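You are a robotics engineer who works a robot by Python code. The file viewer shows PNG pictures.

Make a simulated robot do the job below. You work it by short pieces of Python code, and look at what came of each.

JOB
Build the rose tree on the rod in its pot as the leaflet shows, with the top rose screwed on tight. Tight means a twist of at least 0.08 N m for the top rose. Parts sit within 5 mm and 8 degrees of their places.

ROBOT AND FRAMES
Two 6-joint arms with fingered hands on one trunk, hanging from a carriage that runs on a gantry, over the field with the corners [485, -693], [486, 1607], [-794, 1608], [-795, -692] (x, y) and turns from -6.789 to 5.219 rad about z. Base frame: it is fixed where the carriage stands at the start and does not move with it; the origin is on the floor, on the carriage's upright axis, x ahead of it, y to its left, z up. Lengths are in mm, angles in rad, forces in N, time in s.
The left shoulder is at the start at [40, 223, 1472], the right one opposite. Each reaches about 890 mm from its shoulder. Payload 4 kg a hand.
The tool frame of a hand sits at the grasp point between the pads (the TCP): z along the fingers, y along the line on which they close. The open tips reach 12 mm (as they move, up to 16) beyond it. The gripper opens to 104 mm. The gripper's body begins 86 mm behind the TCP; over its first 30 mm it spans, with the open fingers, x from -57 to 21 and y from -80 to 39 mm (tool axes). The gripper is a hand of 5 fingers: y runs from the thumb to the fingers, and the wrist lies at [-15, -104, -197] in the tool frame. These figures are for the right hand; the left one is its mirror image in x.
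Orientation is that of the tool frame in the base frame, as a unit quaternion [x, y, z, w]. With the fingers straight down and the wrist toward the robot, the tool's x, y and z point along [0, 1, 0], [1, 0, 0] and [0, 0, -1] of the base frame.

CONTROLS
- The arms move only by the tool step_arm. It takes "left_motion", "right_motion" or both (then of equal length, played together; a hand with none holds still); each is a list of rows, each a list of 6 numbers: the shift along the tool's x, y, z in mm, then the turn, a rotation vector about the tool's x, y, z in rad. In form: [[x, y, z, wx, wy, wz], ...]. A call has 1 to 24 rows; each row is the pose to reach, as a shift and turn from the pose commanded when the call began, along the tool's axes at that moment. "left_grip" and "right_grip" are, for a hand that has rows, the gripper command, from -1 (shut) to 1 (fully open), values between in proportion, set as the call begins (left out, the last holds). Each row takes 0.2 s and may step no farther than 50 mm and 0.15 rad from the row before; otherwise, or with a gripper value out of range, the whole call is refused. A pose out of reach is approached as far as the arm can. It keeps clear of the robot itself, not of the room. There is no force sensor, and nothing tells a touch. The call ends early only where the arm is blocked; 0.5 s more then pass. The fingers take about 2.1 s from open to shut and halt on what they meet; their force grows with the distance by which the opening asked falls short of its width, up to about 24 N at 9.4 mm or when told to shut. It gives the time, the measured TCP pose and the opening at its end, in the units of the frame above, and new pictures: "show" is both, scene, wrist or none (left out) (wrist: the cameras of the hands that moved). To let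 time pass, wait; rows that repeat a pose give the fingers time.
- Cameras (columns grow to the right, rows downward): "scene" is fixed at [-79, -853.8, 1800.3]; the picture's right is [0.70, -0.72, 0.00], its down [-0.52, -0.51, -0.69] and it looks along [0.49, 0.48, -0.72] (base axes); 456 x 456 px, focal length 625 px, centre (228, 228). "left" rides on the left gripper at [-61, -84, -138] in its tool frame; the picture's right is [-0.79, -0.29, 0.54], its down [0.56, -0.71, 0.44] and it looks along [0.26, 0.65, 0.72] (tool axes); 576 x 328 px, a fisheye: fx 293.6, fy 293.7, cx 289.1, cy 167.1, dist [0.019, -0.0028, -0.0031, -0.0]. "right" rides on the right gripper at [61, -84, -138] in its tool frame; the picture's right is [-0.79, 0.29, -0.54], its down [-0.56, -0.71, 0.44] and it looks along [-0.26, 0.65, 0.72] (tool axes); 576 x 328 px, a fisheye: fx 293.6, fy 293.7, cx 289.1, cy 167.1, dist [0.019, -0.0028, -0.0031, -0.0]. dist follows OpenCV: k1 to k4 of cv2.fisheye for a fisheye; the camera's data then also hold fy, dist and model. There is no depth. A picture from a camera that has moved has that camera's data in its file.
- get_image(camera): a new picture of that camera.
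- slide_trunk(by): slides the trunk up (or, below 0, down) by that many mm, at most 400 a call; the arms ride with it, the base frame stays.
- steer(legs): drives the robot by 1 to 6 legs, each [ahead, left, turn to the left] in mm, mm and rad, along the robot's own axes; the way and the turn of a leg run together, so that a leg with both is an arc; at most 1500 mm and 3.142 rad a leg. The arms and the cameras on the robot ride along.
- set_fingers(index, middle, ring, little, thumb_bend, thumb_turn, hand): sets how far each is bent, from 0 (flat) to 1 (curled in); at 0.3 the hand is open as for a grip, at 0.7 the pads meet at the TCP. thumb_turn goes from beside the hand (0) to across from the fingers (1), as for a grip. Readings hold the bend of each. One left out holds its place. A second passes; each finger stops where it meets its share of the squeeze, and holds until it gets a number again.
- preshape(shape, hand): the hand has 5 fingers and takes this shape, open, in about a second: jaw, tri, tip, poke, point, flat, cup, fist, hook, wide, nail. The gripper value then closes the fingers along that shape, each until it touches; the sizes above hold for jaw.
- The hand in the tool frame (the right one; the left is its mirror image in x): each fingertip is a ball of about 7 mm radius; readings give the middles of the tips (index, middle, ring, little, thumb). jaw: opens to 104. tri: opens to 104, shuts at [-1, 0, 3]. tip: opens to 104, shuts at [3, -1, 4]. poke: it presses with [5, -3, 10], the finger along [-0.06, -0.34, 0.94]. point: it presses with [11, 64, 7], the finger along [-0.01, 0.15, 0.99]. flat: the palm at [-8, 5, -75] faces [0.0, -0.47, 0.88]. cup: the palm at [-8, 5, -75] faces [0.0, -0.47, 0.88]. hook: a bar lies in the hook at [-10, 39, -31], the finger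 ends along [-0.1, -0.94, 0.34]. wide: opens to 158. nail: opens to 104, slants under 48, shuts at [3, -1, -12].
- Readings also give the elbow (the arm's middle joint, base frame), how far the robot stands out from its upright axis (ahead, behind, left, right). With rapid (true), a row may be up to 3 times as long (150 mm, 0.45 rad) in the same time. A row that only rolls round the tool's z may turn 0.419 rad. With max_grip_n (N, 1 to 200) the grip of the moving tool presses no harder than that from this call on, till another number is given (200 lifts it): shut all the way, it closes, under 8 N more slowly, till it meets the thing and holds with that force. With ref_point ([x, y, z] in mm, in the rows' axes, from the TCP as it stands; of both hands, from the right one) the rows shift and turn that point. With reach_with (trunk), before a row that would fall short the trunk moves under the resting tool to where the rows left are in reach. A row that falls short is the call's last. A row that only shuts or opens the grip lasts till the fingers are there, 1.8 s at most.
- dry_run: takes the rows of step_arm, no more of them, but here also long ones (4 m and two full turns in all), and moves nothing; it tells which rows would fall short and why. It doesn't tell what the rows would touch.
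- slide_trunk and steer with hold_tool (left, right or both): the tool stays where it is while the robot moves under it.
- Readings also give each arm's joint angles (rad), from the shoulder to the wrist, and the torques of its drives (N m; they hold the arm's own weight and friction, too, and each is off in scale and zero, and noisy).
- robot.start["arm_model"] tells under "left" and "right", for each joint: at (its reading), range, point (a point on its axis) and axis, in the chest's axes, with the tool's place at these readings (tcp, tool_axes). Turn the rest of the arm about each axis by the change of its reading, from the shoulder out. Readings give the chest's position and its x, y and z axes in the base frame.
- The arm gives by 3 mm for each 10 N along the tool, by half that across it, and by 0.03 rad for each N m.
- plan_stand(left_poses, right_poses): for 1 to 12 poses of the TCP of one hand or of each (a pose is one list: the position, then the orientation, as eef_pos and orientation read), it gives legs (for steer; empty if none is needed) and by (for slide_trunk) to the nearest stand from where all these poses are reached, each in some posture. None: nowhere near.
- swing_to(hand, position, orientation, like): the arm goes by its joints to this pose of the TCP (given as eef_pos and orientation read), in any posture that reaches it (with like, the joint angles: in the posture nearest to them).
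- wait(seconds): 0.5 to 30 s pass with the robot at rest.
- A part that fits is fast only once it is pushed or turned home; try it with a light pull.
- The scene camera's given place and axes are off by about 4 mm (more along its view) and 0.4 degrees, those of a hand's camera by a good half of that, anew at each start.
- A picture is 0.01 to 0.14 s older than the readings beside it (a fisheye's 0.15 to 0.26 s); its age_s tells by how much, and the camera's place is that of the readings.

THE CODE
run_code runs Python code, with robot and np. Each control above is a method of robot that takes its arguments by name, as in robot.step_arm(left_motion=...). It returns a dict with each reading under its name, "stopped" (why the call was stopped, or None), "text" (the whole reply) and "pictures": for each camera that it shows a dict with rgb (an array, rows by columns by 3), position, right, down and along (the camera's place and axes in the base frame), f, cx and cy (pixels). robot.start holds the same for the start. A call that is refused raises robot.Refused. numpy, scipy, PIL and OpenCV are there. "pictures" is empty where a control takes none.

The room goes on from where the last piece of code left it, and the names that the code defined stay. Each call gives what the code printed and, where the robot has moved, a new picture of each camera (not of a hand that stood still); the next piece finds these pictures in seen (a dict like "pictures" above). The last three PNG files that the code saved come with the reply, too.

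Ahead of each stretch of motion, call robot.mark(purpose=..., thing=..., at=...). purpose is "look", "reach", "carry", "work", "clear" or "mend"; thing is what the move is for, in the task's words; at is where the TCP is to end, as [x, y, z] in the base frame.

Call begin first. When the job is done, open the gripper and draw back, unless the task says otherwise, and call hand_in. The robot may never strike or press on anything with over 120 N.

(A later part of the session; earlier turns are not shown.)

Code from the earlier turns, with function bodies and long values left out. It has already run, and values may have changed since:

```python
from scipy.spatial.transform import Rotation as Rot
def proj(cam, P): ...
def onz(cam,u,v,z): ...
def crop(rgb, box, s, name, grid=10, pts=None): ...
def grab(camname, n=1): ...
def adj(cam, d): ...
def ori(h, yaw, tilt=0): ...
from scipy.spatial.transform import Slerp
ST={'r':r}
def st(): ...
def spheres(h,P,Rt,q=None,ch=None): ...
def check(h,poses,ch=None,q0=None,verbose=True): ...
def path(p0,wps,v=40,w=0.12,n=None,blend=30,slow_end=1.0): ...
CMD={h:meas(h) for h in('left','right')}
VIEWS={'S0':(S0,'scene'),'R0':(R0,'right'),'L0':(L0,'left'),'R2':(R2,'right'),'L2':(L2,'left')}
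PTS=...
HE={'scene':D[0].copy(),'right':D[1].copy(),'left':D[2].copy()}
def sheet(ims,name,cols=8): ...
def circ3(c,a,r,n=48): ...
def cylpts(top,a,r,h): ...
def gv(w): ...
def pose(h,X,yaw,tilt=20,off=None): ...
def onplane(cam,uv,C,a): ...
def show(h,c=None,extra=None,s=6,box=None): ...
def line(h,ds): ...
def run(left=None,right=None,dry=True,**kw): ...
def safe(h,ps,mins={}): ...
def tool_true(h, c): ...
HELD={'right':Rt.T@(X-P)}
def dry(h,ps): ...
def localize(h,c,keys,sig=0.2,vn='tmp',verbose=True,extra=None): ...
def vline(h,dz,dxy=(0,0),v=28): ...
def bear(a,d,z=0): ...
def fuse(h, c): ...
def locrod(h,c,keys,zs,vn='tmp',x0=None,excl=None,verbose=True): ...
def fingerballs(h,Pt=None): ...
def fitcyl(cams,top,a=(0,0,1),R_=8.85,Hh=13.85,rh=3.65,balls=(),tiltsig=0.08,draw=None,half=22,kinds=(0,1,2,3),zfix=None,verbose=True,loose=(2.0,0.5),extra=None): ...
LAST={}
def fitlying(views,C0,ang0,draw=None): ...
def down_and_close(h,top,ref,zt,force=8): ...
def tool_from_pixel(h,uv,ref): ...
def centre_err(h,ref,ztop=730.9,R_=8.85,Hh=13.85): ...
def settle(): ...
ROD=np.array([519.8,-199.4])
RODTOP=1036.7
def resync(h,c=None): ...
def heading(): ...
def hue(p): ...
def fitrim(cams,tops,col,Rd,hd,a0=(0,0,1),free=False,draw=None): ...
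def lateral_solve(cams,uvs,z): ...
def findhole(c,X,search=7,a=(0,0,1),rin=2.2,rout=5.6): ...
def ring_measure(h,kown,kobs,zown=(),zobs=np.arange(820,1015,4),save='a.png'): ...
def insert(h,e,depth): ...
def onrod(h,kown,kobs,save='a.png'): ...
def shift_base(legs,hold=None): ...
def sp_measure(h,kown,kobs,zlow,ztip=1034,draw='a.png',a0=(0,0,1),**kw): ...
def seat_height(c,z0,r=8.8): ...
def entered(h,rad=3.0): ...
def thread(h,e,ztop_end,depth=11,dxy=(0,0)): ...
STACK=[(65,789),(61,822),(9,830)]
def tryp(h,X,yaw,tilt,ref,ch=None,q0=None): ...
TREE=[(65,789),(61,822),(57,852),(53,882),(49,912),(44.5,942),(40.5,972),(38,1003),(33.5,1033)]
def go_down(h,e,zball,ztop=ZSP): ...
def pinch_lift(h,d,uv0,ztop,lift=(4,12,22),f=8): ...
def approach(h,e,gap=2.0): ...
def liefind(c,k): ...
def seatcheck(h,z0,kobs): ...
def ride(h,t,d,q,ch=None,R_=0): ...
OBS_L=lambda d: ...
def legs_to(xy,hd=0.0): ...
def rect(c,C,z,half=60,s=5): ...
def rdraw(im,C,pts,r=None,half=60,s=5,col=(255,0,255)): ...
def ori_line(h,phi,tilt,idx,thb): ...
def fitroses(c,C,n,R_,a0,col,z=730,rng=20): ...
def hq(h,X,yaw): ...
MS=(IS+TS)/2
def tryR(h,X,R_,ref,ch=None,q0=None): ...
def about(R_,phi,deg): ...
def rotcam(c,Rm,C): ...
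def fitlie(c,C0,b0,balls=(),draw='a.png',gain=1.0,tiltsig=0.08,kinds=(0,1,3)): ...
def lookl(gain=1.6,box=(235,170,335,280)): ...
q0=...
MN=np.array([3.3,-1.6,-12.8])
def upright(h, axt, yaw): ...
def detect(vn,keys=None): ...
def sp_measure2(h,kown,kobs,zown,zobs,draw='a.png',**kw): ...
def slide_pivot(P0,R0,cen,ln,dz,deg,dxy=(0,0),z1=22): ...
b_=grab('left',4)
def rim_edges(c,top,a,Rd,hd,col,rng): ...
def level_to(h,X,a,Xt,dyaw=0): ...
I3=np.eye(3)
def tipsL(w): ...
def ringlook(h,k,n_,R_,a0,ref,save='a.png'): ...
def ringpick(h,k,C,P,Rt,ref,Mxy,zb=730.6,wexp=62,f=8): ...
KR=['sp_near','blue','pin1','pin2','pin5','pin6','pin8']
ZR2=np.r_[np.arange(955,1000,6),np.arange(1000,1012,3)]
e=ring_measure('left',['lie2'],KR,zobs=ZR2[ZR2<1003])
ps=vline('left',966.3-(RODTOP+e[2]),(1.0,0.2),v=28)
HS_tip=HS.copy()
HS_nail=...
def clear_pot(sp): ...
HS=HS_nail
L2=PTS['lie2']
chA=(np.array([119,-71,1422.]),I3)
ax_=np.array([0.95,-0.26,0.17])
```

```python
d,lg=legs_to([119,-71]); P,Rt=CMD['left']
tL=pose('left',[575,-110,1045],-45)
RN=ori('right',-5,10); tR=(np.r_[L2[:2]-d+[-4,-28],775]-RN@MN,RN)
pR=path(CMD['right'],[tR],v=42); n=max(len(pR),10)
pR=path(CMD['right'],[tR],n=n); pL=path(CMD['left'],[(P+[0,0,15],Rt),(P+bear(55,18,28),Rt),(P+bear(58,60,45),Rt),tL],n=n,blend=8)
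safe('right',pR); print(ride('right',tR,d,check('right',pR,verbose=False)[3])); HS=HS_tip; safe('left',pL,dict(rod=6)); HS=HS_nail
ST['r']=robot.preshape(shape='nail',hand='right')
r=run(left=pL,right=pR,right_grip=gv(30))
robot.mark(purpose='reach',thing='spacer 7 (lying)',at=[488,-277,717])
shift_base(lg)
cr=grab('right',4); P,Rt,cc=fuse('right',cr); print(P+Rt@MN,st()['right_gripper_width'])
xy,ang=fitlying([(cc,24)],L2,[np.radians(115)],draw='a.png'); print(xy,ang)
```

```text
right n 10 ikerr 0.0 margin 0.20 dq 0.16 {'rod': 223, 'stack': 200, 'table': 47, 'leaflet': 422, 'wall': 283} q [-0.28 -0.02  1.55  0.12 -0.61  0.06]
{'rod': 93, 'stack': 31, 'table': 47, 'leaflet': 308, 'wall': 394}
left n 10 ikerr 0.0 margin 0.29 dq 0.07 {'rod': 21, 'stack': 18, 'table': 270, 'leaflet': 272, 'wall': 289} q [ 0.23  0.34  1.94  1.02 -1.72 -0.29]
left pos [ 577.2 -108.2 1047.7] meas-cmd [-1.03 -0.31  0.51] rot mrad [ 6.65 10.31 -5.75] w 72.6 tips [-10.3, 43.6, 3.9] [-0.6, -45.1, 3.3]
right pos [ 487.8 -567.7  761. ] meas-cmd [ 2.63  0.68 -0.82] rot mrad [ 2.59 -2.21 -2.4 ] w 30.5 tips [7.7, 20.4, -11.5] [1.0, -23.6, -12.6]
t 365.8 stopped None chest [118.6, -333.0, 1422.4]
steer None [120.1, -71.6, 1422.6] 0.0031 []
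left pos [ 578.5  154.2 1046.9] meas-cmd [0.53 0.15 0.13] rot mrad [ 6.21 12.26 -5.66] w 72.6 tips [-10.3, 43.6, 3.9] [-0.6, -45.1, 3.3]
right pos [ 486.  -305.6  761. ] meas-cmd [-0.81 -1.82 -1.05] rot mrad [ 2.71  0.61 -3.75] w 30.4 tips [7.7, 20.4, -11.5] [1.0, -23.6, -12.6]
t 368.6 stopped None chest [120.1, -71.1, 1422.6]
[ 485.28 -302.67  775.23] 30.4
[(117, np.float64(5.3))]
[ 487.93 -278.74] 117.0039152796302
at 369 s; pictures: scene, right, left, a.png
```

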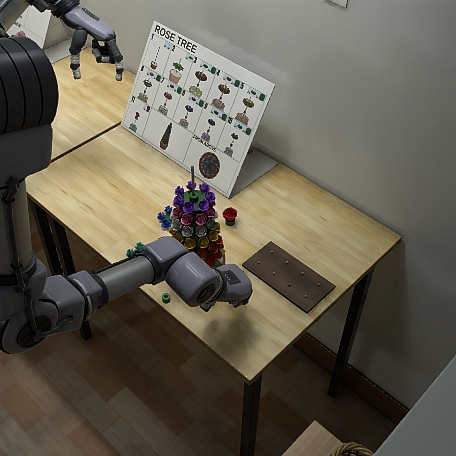

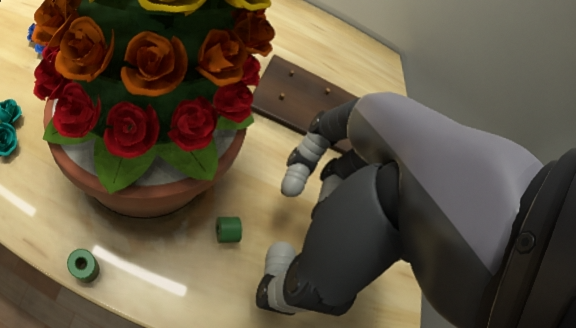

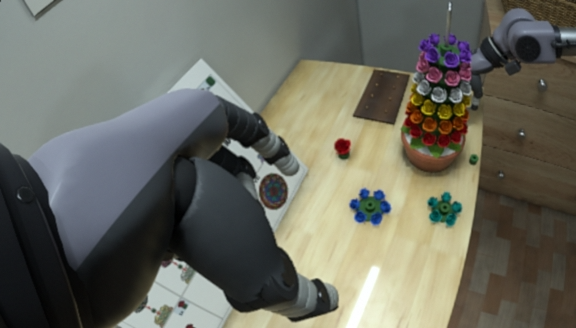

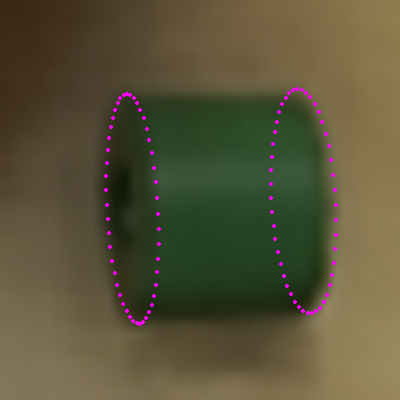

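```python
tgt=np.array([488.2,-279.2]); n=P+Rt@MN; d=np.r_[tgt,747]-n; P0,R0=CMD['right']
ps=path(CMD['right'],[(P0+d*[.6,.5,.8],R0),(P0+d,R0)],n=4,blend=10); print([clear_pot(spheres('right',p,R_)).min().round(0) for p,R_ in ps])
r=run(right=ps); settle()
cr=grab('right',4); P,Rt,cc=fuse('right',cr); n=P+Rt@MN; print(n)
xy,ang=fitlying([(cc,26)],np.r_[488,-278.4,726.15],[np.radians(116)],draw='a.png'); print(xy,ang)
tp=[P+Rt@np.array(t) for t in st()['right_fingertips'][::4]]; print(tp)
b_=grab('left',3); crop(b_['rgb'],(400,30,540,190),5).save('b.png')
```

```text
[np.float64(25.0), np.float64(19.0), np.float64(9.0), np.float64(5.0)]
right pos [ 490.5 -282.   731.8] meas-cmd [ 0.77 -1.69 -2.02] rot mrad [ 2.59 -2.21 -4.  ] w 30.4 tips [7.7, 20.4, -11.5] [1.0, -23.6, -12.6]
t 369.8 stopped None chest [120.0, -71.1, 1422.6]
[ 488.84 -279.77  745.7 ]
[(120, np.float64(20.1))]
[ 488.3  -279.04] 120.26928820270857
[array([ 511.16, -277.18,  745.25]), array([ 466.73, -280.03,  745.05])]
Traceback (most recent call last):
  File "code198", line 7, in <module>
    b_=grab('left',3); crop(b_['rgb'],(400,30,540,190),5).save('b.png')
                       ~~~~^^^^^^^^^^^^^^^^^^^^^^^^^^^^^^
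TypeError: crop() missing 1 required positional argument: 'name'
at 370 s; pictures: scene, right, a.png
```

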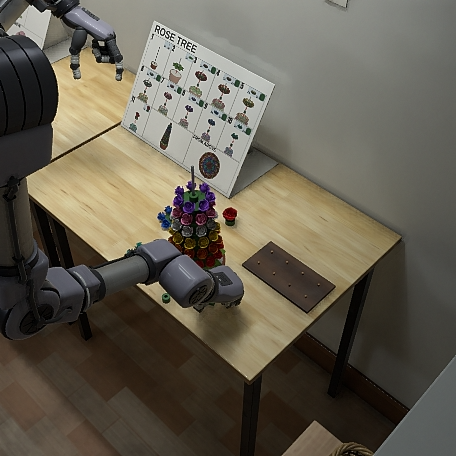

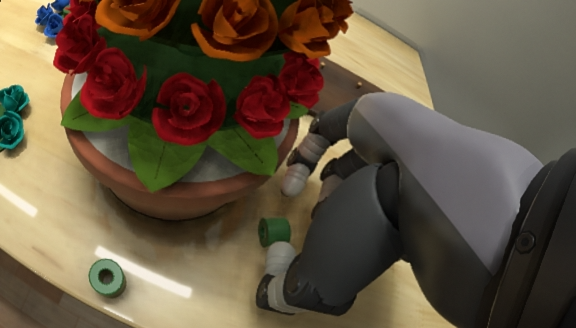

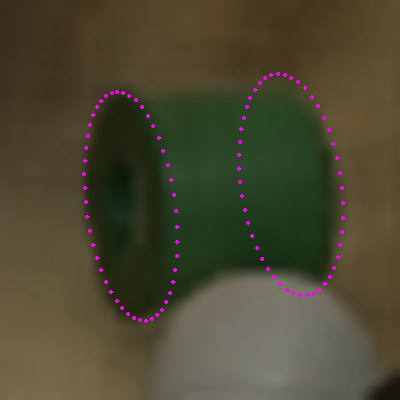

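```python
d=np.array([-0.6,0.3,729.3-n[2]]); r=run(right=line('right',[d*[1,1,.35],d*[1,1,.8],d])); settle()
MS_=MS; MS=MN
c0,im0=lookl(1.5,(240,160,345,290)); print(st()['right_joint torques'])
r=run(right=line('right',[[0,0,0]]),right_grip=-1,max_grip_n=5); settle(); settle()
c1,im1=lookl(1.5,(240,160,345,290)); ims=[im0,im1]
sheet(ims,'a.png')
```

```text
right pos [ 490.5 -282.4  716.2] meas-cmd [ 1.37 -2.39 -1.22] rot mrad [ 2.59 -2.21 -4.  ] w 30.4 tips [7.7, 20.4, -11.5] [1.0, -23.6, -12.6]
t 371.4 stopped None chest [120.1, -71.1, 1422.6]
30.4 [[7.7, 20.4, -11.5], [1.0, -23.6, -12.6]] [ 489.37 -279.9   729.76]
[4.42, -0.23, 0.01, 6.66, -0.74, 0.71, -0.05]
right pos [ 490.4 -282.3  716.4] meas-cmd [ 1.27 -2.29 -1.02] rot mrad [ 2.71  0.61 -3.75] w 14.1 tips [6.9, 11.1, -12.9] [0.2, -18.4, -13.5]
t 373.2 stopped None chest [120.1, -71.1, 1422.6]
12.5 [[6.9, 9.7, -12.2], [0.5, -16.8, -13.3]] [ 489.04 -279.41  730.13]
at 374 s; pictures: scene, right, a.png
```

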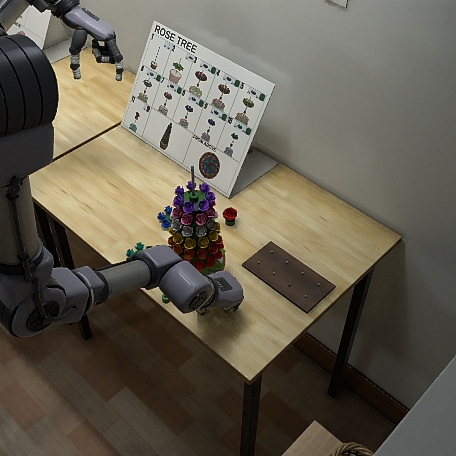

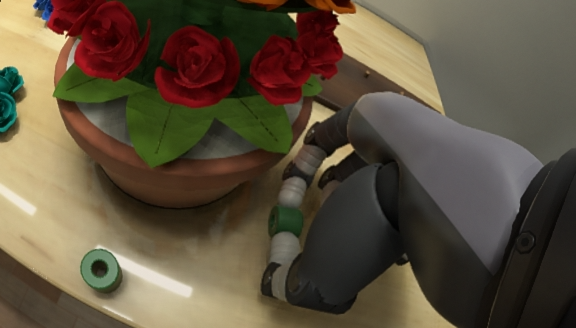

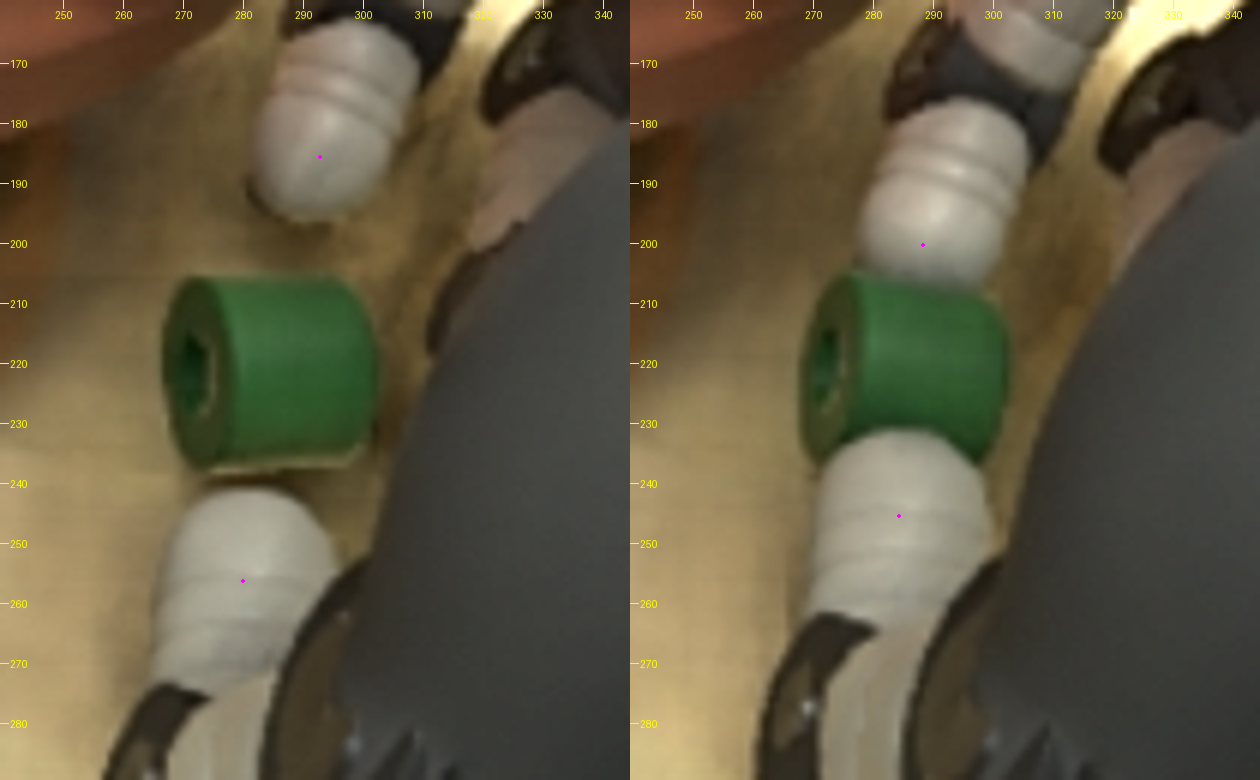

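```python
r=run(right=line('right',[[0,-0.5,4],[-1,-4,11],[-3,-12,17]])); settle(); settle()
c2,im2=lookl(1.5,(240,160,345,290)); sheet([im1,im2],'a.png')
P,Rt,cc=fuse('right',c2); n=P+Rt@MN
C,ax=fitlie(cc,n+[0,0,-2],108,balls=fingerballs('right',(P,Rt)),gain=1.3,tiltsig=0.2,draw='b.png')
C,ax=fitlie(cc,C,np.degrees(np.arctan2(ax[1],ax[0])),balls=fingerballs('right',(P,Rt)),gain=1.3,tiltsig=0.2,draw='b.png'); print(C-n)
AXT=Rt.T@ax; print(AXT,Rt.T@(C-P))
```

```text
right pos [ 484.1 -291.7  732.9] meas-cmd [-2.03  0.31 -1.52] rot mrad [ 2.71  0.61 -3.75] w 10.7 tips [6.4, 10.1, -10.1] [0.7, -16.4, -12.3]
t 375.8 stopped None chest [120.1, -71.1, 1422.6]
10.7 [[6.4, 10.1, -10.1], [0.7, -16.4, -12.3]] [ 483.7  -290.7   745.95]
centre [ 489.87 -293.35  728.71] bearing 105.1 rise 13.2
centre [ 483.89 -290.83  737.64] bearing 104.2 rise 3.0
[ 0.18 -0.13 -8.31]
[ 0.94 -0.33  0.11] [ 1.73 -1.42 -4.64]
at 377 s; pictures: scene, right, a.png, b.png
```

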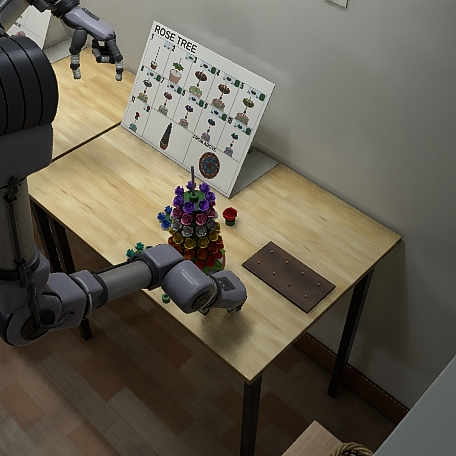

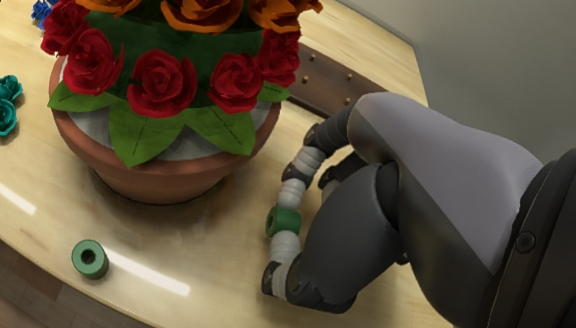

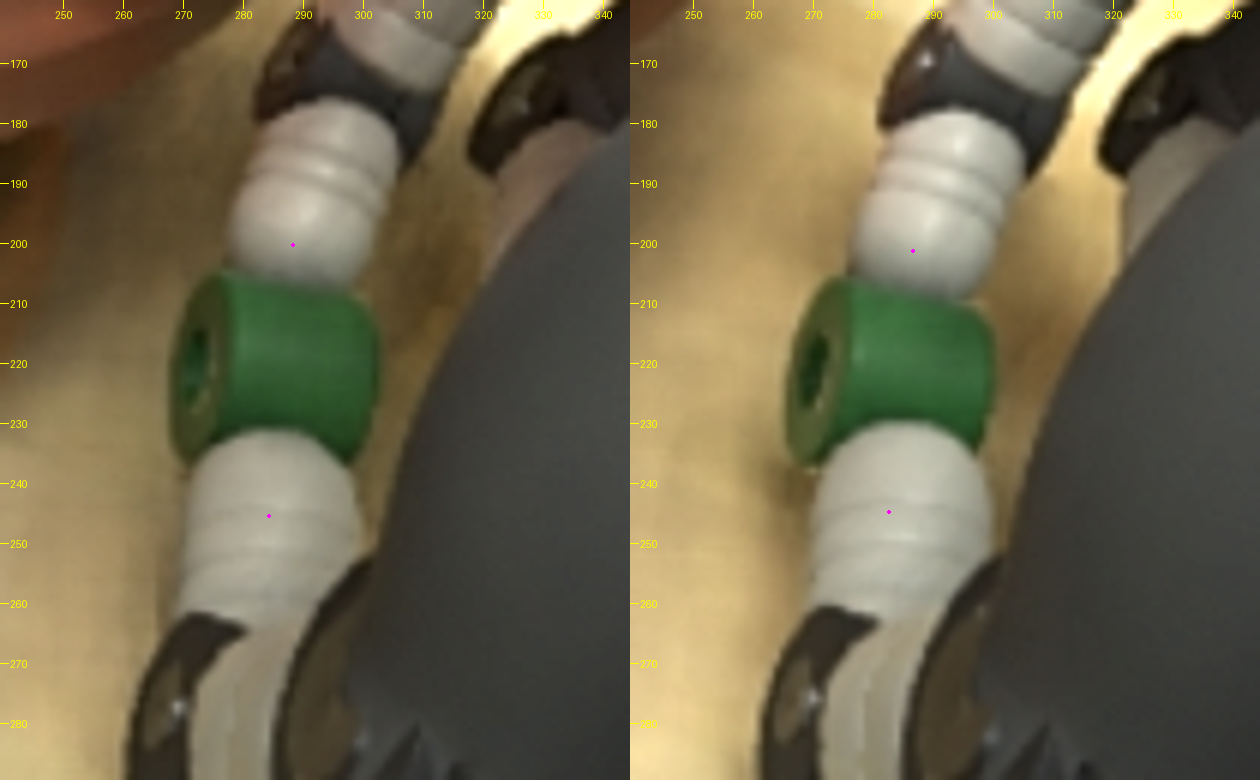

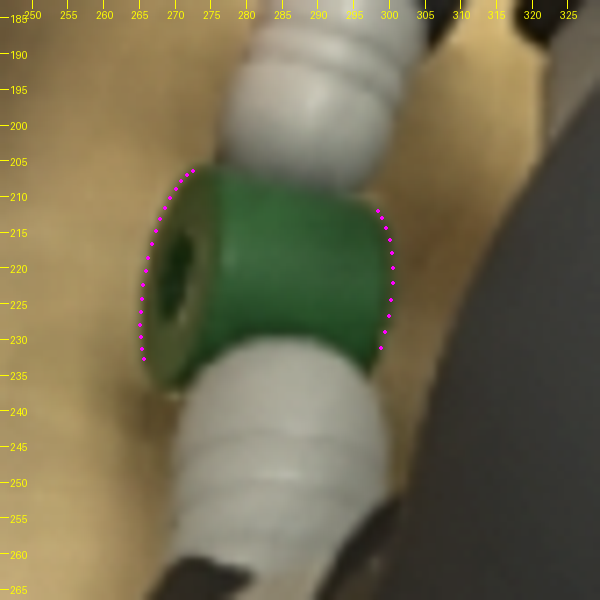

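```python
import time
time.sleep(1.0); c3=grab('right',4); print(np.abs(c3['rgb'][200:240,260:305].astype(int)-c2['rgb'][200:240,260:305]).mean())
P,Rt,cc=fuse('right',c3); C2_,ax2=fitlie(cc,C,104,balls=fingerballs('right',(P,Rt)),gain=1.3,tiltsig=0.2,draw='b.png')
cen=Rt.T@(C2_-P); camT=Rt.T@(cc['position']-P); v=(cen-camT)/np.linalg.norm(cen-camT); cen=cen-2.5*v; AXT=Rt.T@ax2; H=HELD['right']=cen+6.9*AXT; print(cen,AXT)
R3=upright('right',AXT,15); R0=CMD['right'][1]; sl=Slerp([0,1],Rot.from_matrix([R0,R3]))
wp=[(np.array(X,float)-sl(s_).as_matrix()@H,sl(s_).as_matrix()) for X,s_ in(([480,-318,800],0.05),([500,-310,1020],0.8),([515,-250,1080],0.97),([*ROD,1078],1),([*ROD,1068],1))]
ps=path(CMD['right'],wp,v=38,w=0.125,blend=18); print(len(ps),[clear_pot(spheres('right',p,R_)).min().round(0) for p,R_ in ps]); check('right',ps); print(dry('right',ps))
print(tryR('right',np.r_[ROD,1043],R3,H,q0=q0))
```

```text
1.0048148148148148
centre [ 483.7  -290.77  737.88] bearing 104.0 rise 2.8
[ 2.67 -2.84 -6.87] [ 0.94 -0.32  0.12]
17 [np.float64(26.0), np.float64(45.0), np.float64(55.0), np.float64(57.0), np.float64(58.0), np.float64(60.0), np.float64(63.0), np.float64(64.0), np.float64(66.0), np.float64(67.0), np.float64(69.0), np.float64(73.0), np.float64(70.0), np.float64(60.0), np.float64(45.0), np.float64(35.0), np.float64(26.0)]
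right n 17 ikerr 0.0 margin 0.38 dq 0.18 {'rod': 13, 'stack': 26, 'table': 35, 'leaflet': 301, 'wall': 352} q [-0.15  0.38  1.88  1.76 -1.09  0.55]
every row is in reach
(0.0, 0.72, {'rod': 9, 'stack': 5, 'table': 244, 'leaflet': 314, 'wall': 352}, array([-0.14,  0.35,  1.79,  1.77, -1.12,  0.47]))
at 377 s; pictures: scene, b.png
```

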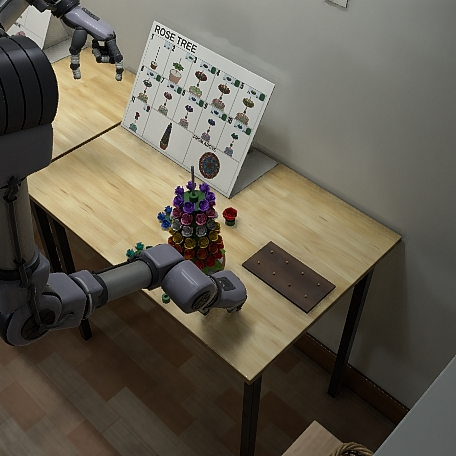

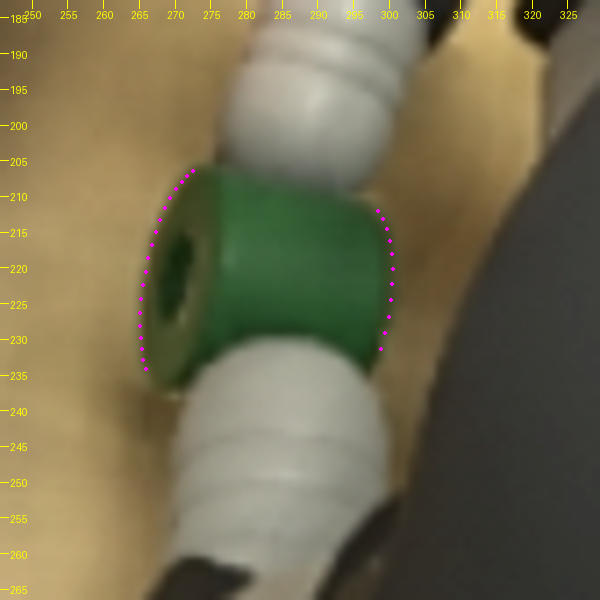

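```python
ST['r']=robot.wait(seconds=1.5); c4=grab('right',4); print(np.abs(c4['rgb'][200:240,260:305].astype(int)-c3['rgb'][200:240,260:305]).mean(),st()['right_gripper_width'])
P,Rt,cc=fuse('right',c4); C2_,ax2=fitlie(cc,C,104,balls=fingerballs('right',(P,Rt)),gain=1.3,tiltsig=0.2,draw='b.png'); print(Rt.T@(C2_-P),Rt.T@ax2)
```

```text
0.5062962962962962 10.7
centre [ 483.67 -290.74  738.03] bearing 104.0 rise 2.7
[ 1.86 -1.65 -4.96] [ 0.94 -0.32  0.12]
at 378 s; pictures: scene, b.png
```

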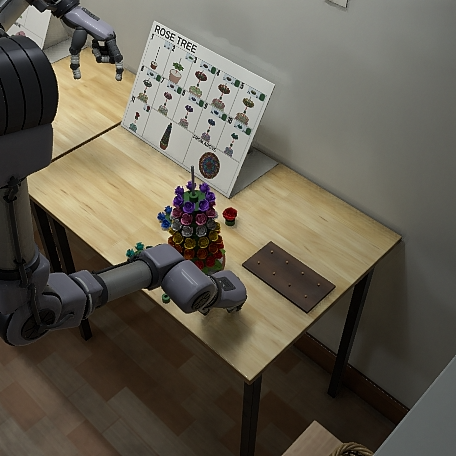

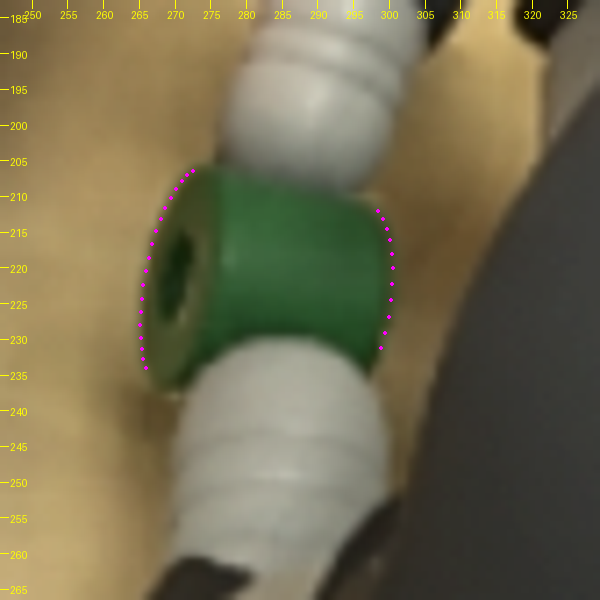

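```python
robot.mark(purpose='carry',thing='spacer 7',at=[519.8,-199.4,995])
R3=upright('right',AXT,-10); R0=CMD['right'][1]; sl=Slerp([0,1],Rot.from_matrix([R0,R3]))
wp=[(np.array(X,float)-sl(s_).as_matrix()@H,sl(s_).as_matrix()) for X,s_ in(([480,-318,800],0.05),([495,-310,1020],0.8),([510,-250,1080],0.97),([*ROD,1078],1),([*ROD,1068],1))]
ps=path(CMD['right'],wp,v=38,w=0.125,blend=18); safe('right',ps,dict(rod=9)); print(tryR('right',np.r_[ROD,1043],R3,H,q0=q0))
pL=path(CMD['left'],[pose('left',[548,32,1040],-45)],n=len(ps))
r=run(right=ps,left=pL); settle()
a_=grab('right',4); b_=grab('left',4); PTS['hub']=np.r_[ROD,963.3]
KO=['sp_near','teal','blue','pin1','pin2','pin3','pin4']; ZO3=np.r_[np.arange(975,1034,2)]
co=locrod('left',b_,KO,ZO3,'obs'); cw=locrod('right',a_,[],np.arange(970,1030,3),'own')
P,Rt=tool_true('right',cw); X=P+Rt@H; print(X-np.r_[ROD,RODTOP])
sheet([crop(c['rgb'],(u[0]-hf,u[1]-hf+10,u[0]+hf,u[1]+hf+10),300/hf,None,10,proj(c,np.r_[cylpts(X,[0,0,1],8.85,13.8)[::3],[np.r_[ROD,RODTOP]]])-.5) for c,hf in((cw,50),(co,35)) for u in[proj(c,X)]],'a.png')
```

```text
right n 17 ikerr 0.0 margin 0.37 dq 0.20 {'rod': 13, 'stack': 26, 'table': 36, 'leaflet': 302, 'wall': 366} q [-0.39  0.24  2.11  1.45 -0.66  0.69]
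(0.0, 0.49, {'rod': 9, 'stack': 5, 'table': 244, 'leaflet': 336, 'wall': 366}, array([-0.38,  0.24,  2.02,  1.54, -0.66,  0.57]))
left pos [ 550.3   35.1 1042.9] meas-cmd [-0.93  0.99  0.71] rot mrad [ 4.91 12.09  0.66] w 72.6 tips [-10.3, 43.6, 3.9] [-0.6, -45.1, 3.3]
right pos [ 522.4 -193.5 1058.8] meas-cmd [-0.71 -0.77  0.32] rot mrad [ 6.02 -3.79 -2.43] w 8.9 tips [7.4, 8.9, -11.0] [0.7, -16.4, -12.3]
t 382.2 stopped None chest [118.0, -70.5, 1423.0]
loc left [-0.72  0.23  0.88 -0.91  1.05 -0.12] {'sp_near': 0.08, 'teal': 0.31, 'blue': 0.21, 'pin1': 0.18, 'pin2': 0.78, 'pin3': 0.35, 'pin4': 0.12} rod [(977, 0.3), (983, 0.3), (985, -0.1), (987, -0.2), (989, -0.2), (991, -0.3), (995, 0.2), (997, 0.2), (999, 0.1), (1001, -0.0), (1005, 0.1), (1007, 0.0), (1009, -0.0), (1011, 0.0), (1015, 0.1), (1017, 0.0), (1019, -0.1)] 17
loc right [0. 0. 0. 0. 0. 0.] {} rod [] 0
[ 0.22 -0.64 30.27]
at 383 s; pictures: scene, right, left, a.png
```

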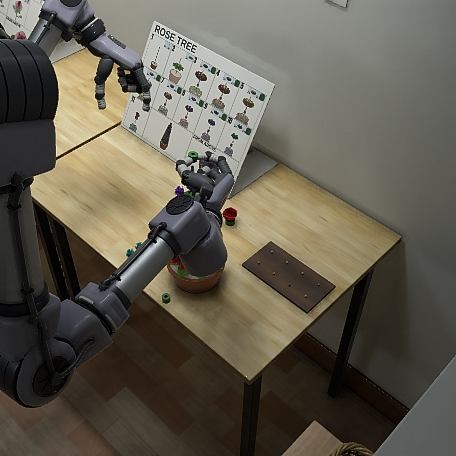

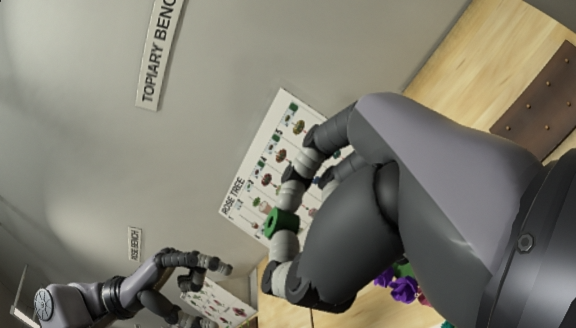

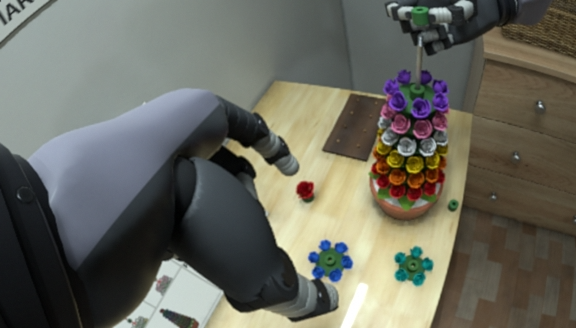

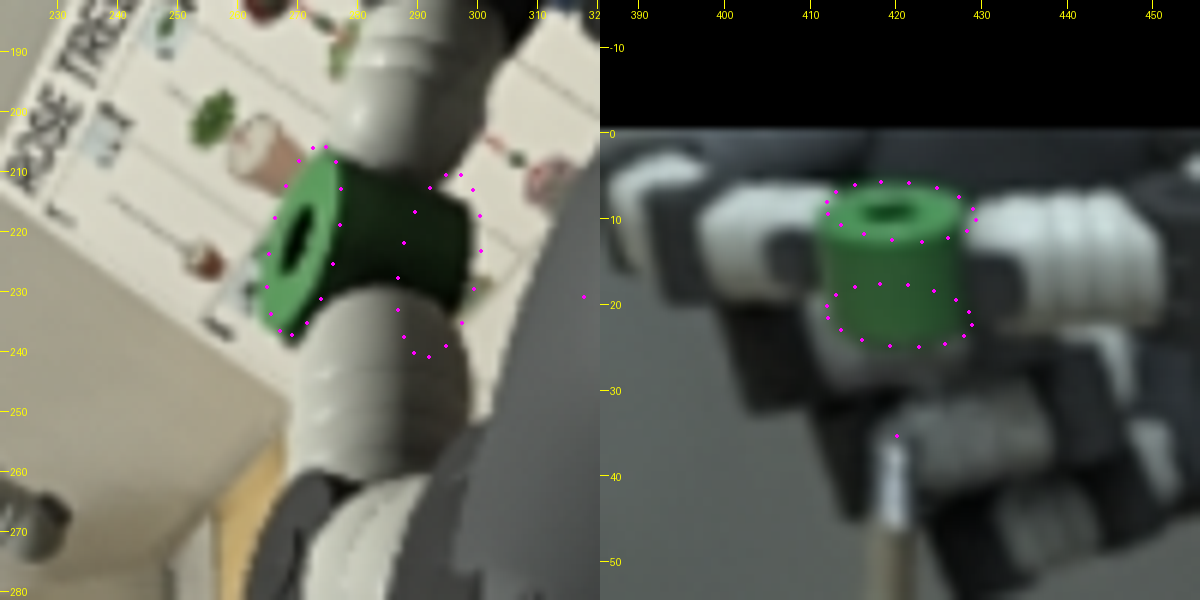

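```python
KW=['pin1','pin2','pin5','pin6','pin3','pin7']
e=sp_measure2('right',KW,KO,[],ZO3,tiltsig=0.15,loose=(1.0,0.5)); print(e)
```

```text
loc right [ 0.42 -0.51 -0.63  0.61  2.11 -0.81] {'pin1': 0.44, 'pin2': 0.12, 'pin5': 3.34, 'pin6': 0.38, 'pin3': 0.3, 'pin7': 0.05} rod [] 0
start [ 1.34 -0.19 29.94] [array([-0.2, -0.3]), array([0.2, 0.2])]
cyl top [ 521.27 -199.25 1066.77] tilt deg [ 9.05 -2.18] nuis [ 0.2  -0.54  0.2   0.14] n [62, 74] med 0.15
bottom [-0.72  0.67 16.25] top [ 1.47  0.15 30.07]
[-0.06  0.51 16.25]
at 383 s; pictures: a.png
```

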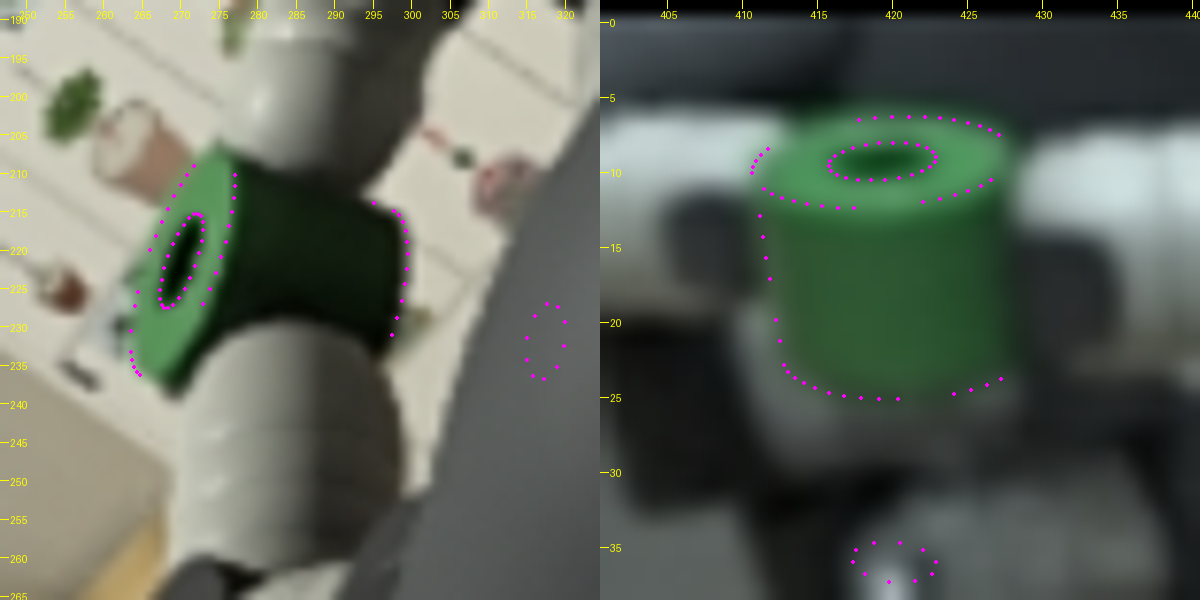

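```python
X=np.r_[ROD+[1.4,0.0],RODTOP+30.0]; ps=level_to('right',X,LAST['a'],np.r_[ROD,RODTOP+19]); check('right',ps); r=run(right=ps); settle()
KW=['pin1','pin2','pin6','pin3','pin7']
e=sp_measure2('right',KW,KO,[],ZO3[ZO3<1030],tiltsig=0.15,loose=(1.0,0.5)); print(e)
cw=LAST['cw']; u=proj(cw,np.r_[ROD,RODTOP]); crop(cw['rgb'],(u[0]-20,u[1]-20,u[0]+20,u[1]+20),18,None,5,proj(cw,np.r_[circ3(np.r_[ROD,RODTOP-0.6],[0,0,1],3,12),circ3(np.r_[ROD,RODTOP],[0,0,1],2.4,8)])-.5).save('b.png')
```

```text
right n 3 ikerr 0.0 margin 0.46 dq 0.23 {'rod': 14, 'stack': 19, 'table': 255, 'leaflet': 345, 'wall': 365} q [-0.37  0.28  2.01  1.74 -0.62  0.31]
right pos [ 521.7 -197.1 1045.9] meas-cmd [-1.5  -4.02 -1.84] rot mrad [ 3.12  2.45 -1.76] w 8.9 tips [7.4, 8.9, -11.0] [0.7, -16.4, -12.3]
t 383.6 stopped None chest [118.1, -70.6, 1422.9]
loc right [ 0.05  0.1  -0.23 -0.43  0.41 -0.19] {'pin1': 6.94, 'pin2': 0.26, 'pin6': 4.5, 'pin3': 0.45} rod [] 0
start [-0.35 -0.61 18.74] [array([-0.3, -0.5]), array([0.2, 0.2])]
cyl top [ 519.39 -199.7  1055.63] tilt deg [-0.22  0.2 ] nuis [ 0.79 -0.76 -0.03  0.19] n [64, 70] med 0.17
bottom [-0.35 -0.34  4.93] top [-0.41 -0.3  18.93]
[-0.37 -0.33  4.93]
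at 384 s; pictures: scene, right, a.png, b.png
```

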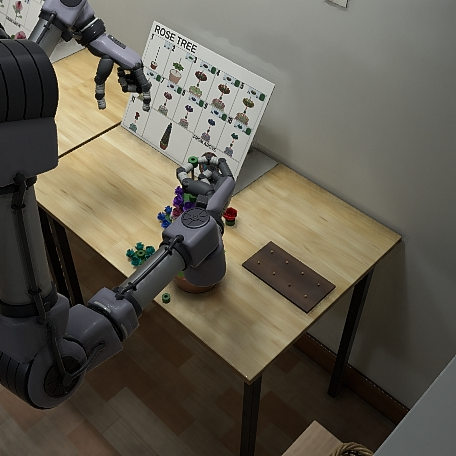

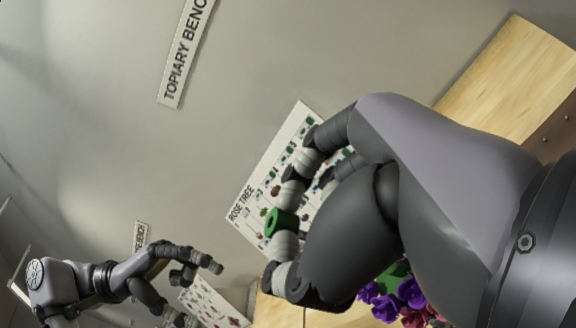

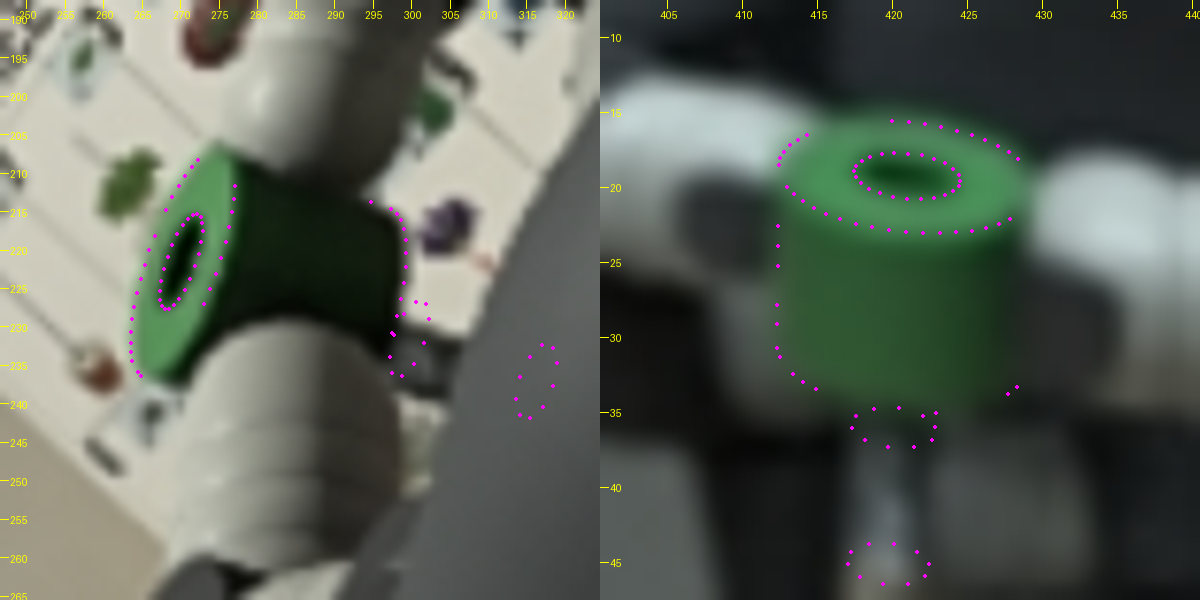

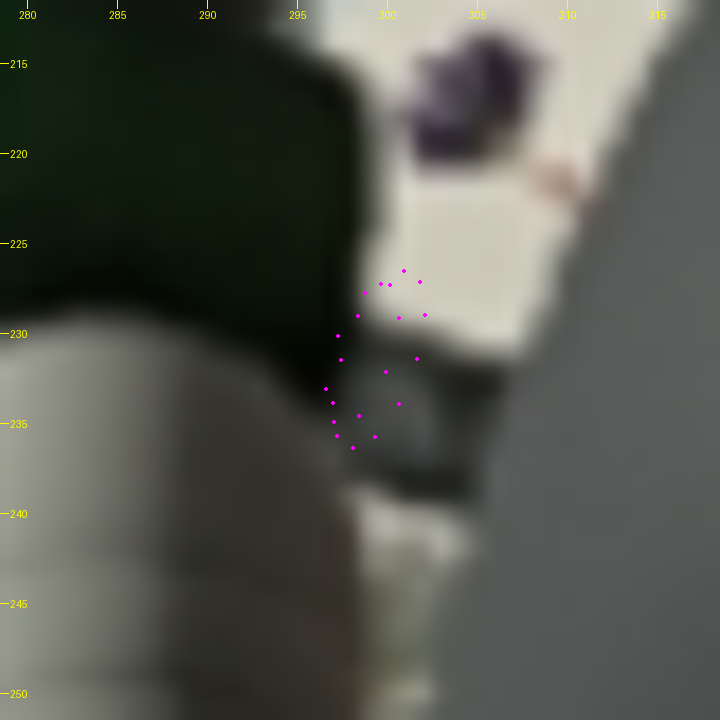

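```python
PTS['rodtip']=np.r_[ROD,RODTOP]; a_=dict(VIEWS['own'][0]); co=LAST['co']
for uvt in((300.5,235.0),(300.0,234.6)):
    cw=localize('right',a_,['pin2','pin3'],sig=0.3,vn='own',extra={'rodtip':np.array(uvt)})
    P,Rt=tool_true('right',cw); top,a=fitcyl([cw,co],LAST['top'],balls=fingerballs('right',(P,Rt)),tiltsig=0.15,loose=(0.3,0.3),draw='a.png'); print(top-np.r_[ROD,RODTOP],top-14*a-np.r_[ROD,RODTOP])
print(cw['position'],co['position'])
```

```text
localize right [-0.54 -1.66  0.02  0.15  0.47  3.96] {'pin2': [0.45, 0.18], 'pin3': [-0.13, 0.03], 'rodtip': [-0.1, -0.18]}
cyl top [ 519.73 -201.53 1055.94] tilt deg [-0.09  0.46] nuis [ 0.5   0.77 -0.41 -0.77] n [65, 69] med 0.20
[-0.07 -2.13 19.24] [-0.05 -2.24  5.24]
localize right [-0.3  -1.39  0.11  0.11  0.45  3.07] {'pin2': [0.41, 0.19], 'pin3': [-0.15, 0.05], 'rodtip': [-0.08, -0.19]}
cyl top [ 519.73 -201.31 1055.76] tilt deg [-0.06  0.47] nuis [ 0.43  0.56 -0.31 -0.56] n [65, 68] med 0.20
[-0.07 -1.91 19.06] [-0.06 -2.03  5.06]
[ 424.3  -325.21 1103.86] [ 487.46   88.01 1192.79]
at 384 s; pictures: a.png
```

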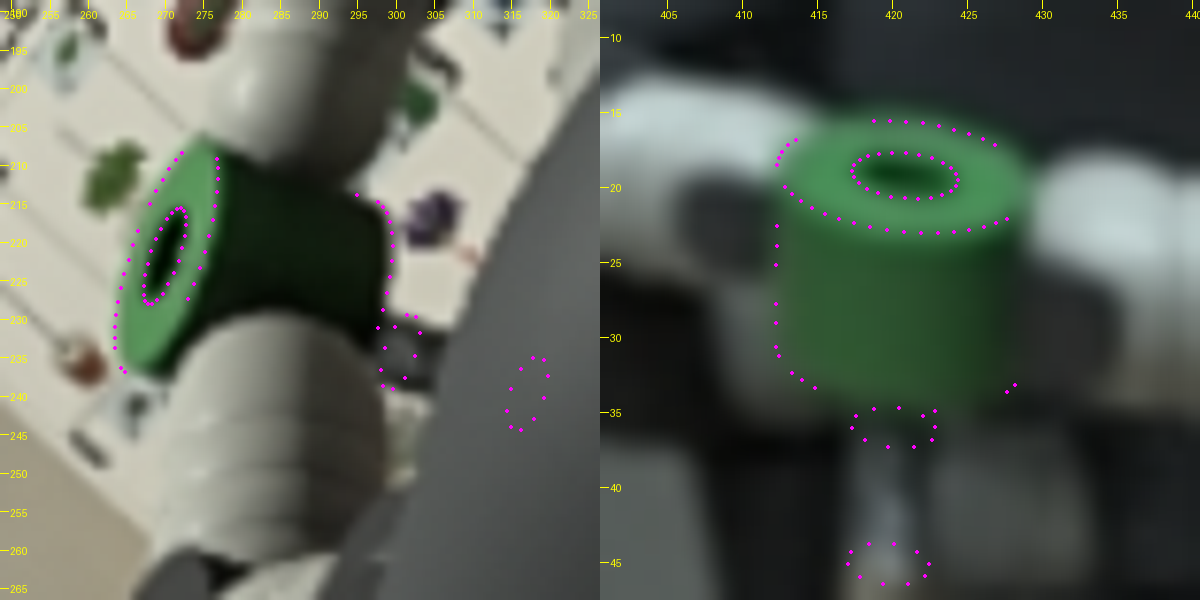

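```python
d=np.array([0.05,2.15,-3.0]); r=run(right=line('right',[d*[1,1,.4],d])); settle()
a_=grab('right',4); b_=grab('left',4); co=locrod('left',b_,KO,ZO3[ZO3<1026],'obs',verbose=False)
cw=adj(a_,HE['right']); P,Rt=tool_true('right',cw); X=P+Rt@HELD['right']
top,a=fitcyl([cw],X,balls=fingerballs('right',(P,Rt)),tiltsig=0.01,loose=(0.01,),verbose=False); u=proj(cw,top-[0,0,18])
axis=np.array([top-[0,0,z] for z in(0,14,18,21,24)]); s_=np.cross(top-cw['position'],[0,0,1]); s_/=np.linalg.norm(s_)
im1=crop(a_['rgb'],(u[0]-15,u[1]-15,u[0]+15,u[1]+15),20,None,5,proj(cw,np.r_[axis,axis+2.7*s_,axis-2.7*s_])-.5)
u2=findhole(co,np.r_[ROD,RODTOP+16]); T2=onz(co,*u2,RODTOP+16); print(T2-np.r_[ROD,RODTOP]); axis=np.array([T2-[0,0,z] for z in(0,14,20,25,30,35)]); s_=np.array([1,0.1,0])
im2=crop(b_['rgb'],(u2[0]-18,u2[1]-4,u2[0]+18,u2[1]+34),16,None,5,proj(co,np.r_[axis,axis+3*s_,axis-3*s_])-.5); sheet([im1,im2],'a.png')
```

```text
right pos [ 521.5 -193.7 1044.4] meas-cmd [-1.75 -2.77 -0.34] rot mrad [ 3.12  2.45 -1.76] w 8.9 tips [7.4, 8.9, -11.0] [0.7, -16.4, -12.3]
t 384.9 stopped None chest [118.1, -70.6, 1422.9]
[ 0.19  1.42 16.  ]
at 385 s; pictures: scene, a.png
```

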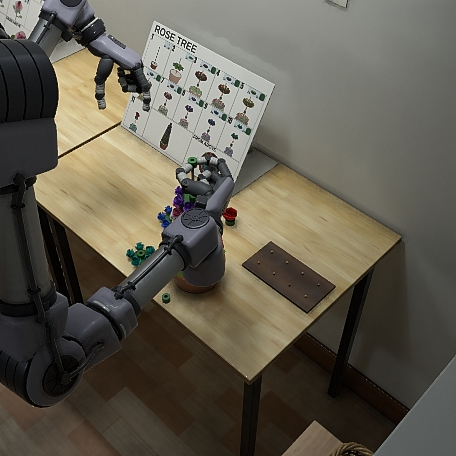

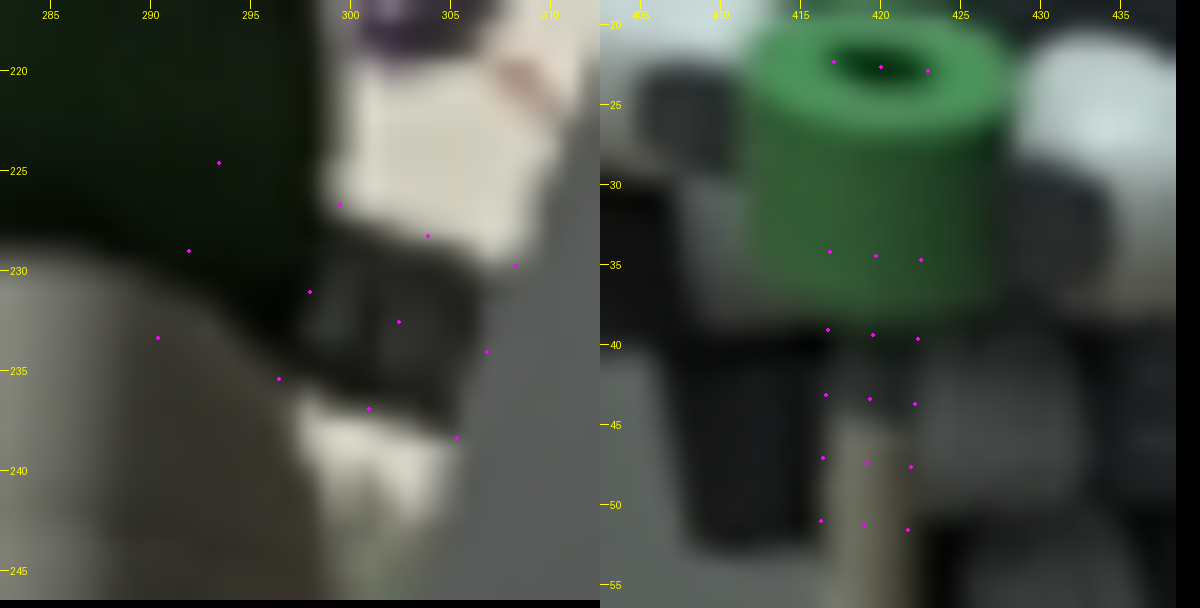

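```python
r=run(right=line('right',[[-0.1,0,-1.5],[-0.1,0,-4.5],[-0.1,0,-8]])); settle()
a2=grab('right',4); b2=grab('left',4); co=locrod('left',b2,KO,ZO3[ZO3<1020],'obs',verbose=False)
u3=findhole(co,np.r_[ROD,RODTOP+8.5]); print(u2,u3,onplane(co,np.array([u3]),np.r_[ROD,1040],np.array([0,1.,0])) ,st()['right_gripper_width'],st()['right_joint torques'])
sheet([show('right',a_,None,s=6,box=(250,195,320,255)),show('right',a2,None,s=6,box=(250,195,320,255)),crop(b2['rgb'],(385,5,465,105),6,None,10)],'a.png')
```

```text
right pos [ 521.8 -194.2 1035.4] meas-cmd [-1.35 -3.27 -1.34] rot mrad [ 3.17  4.27 -1.44] w 8.7 tips [7.4, 8.9, -11.0] [-0.2, -15.7, -13.2]
t 386.4 stopped None chest [118.1, -70.6, 1422.9]
[420.55  23.16] [420.86  30.57] [[ 519.62 -199.4  1043.25]] 8.7 [3.15, 4.11, 0.02, 7.78, 0.51, 0.09, -0.11]
at 387 s; pictures: scene, right, a.png
```

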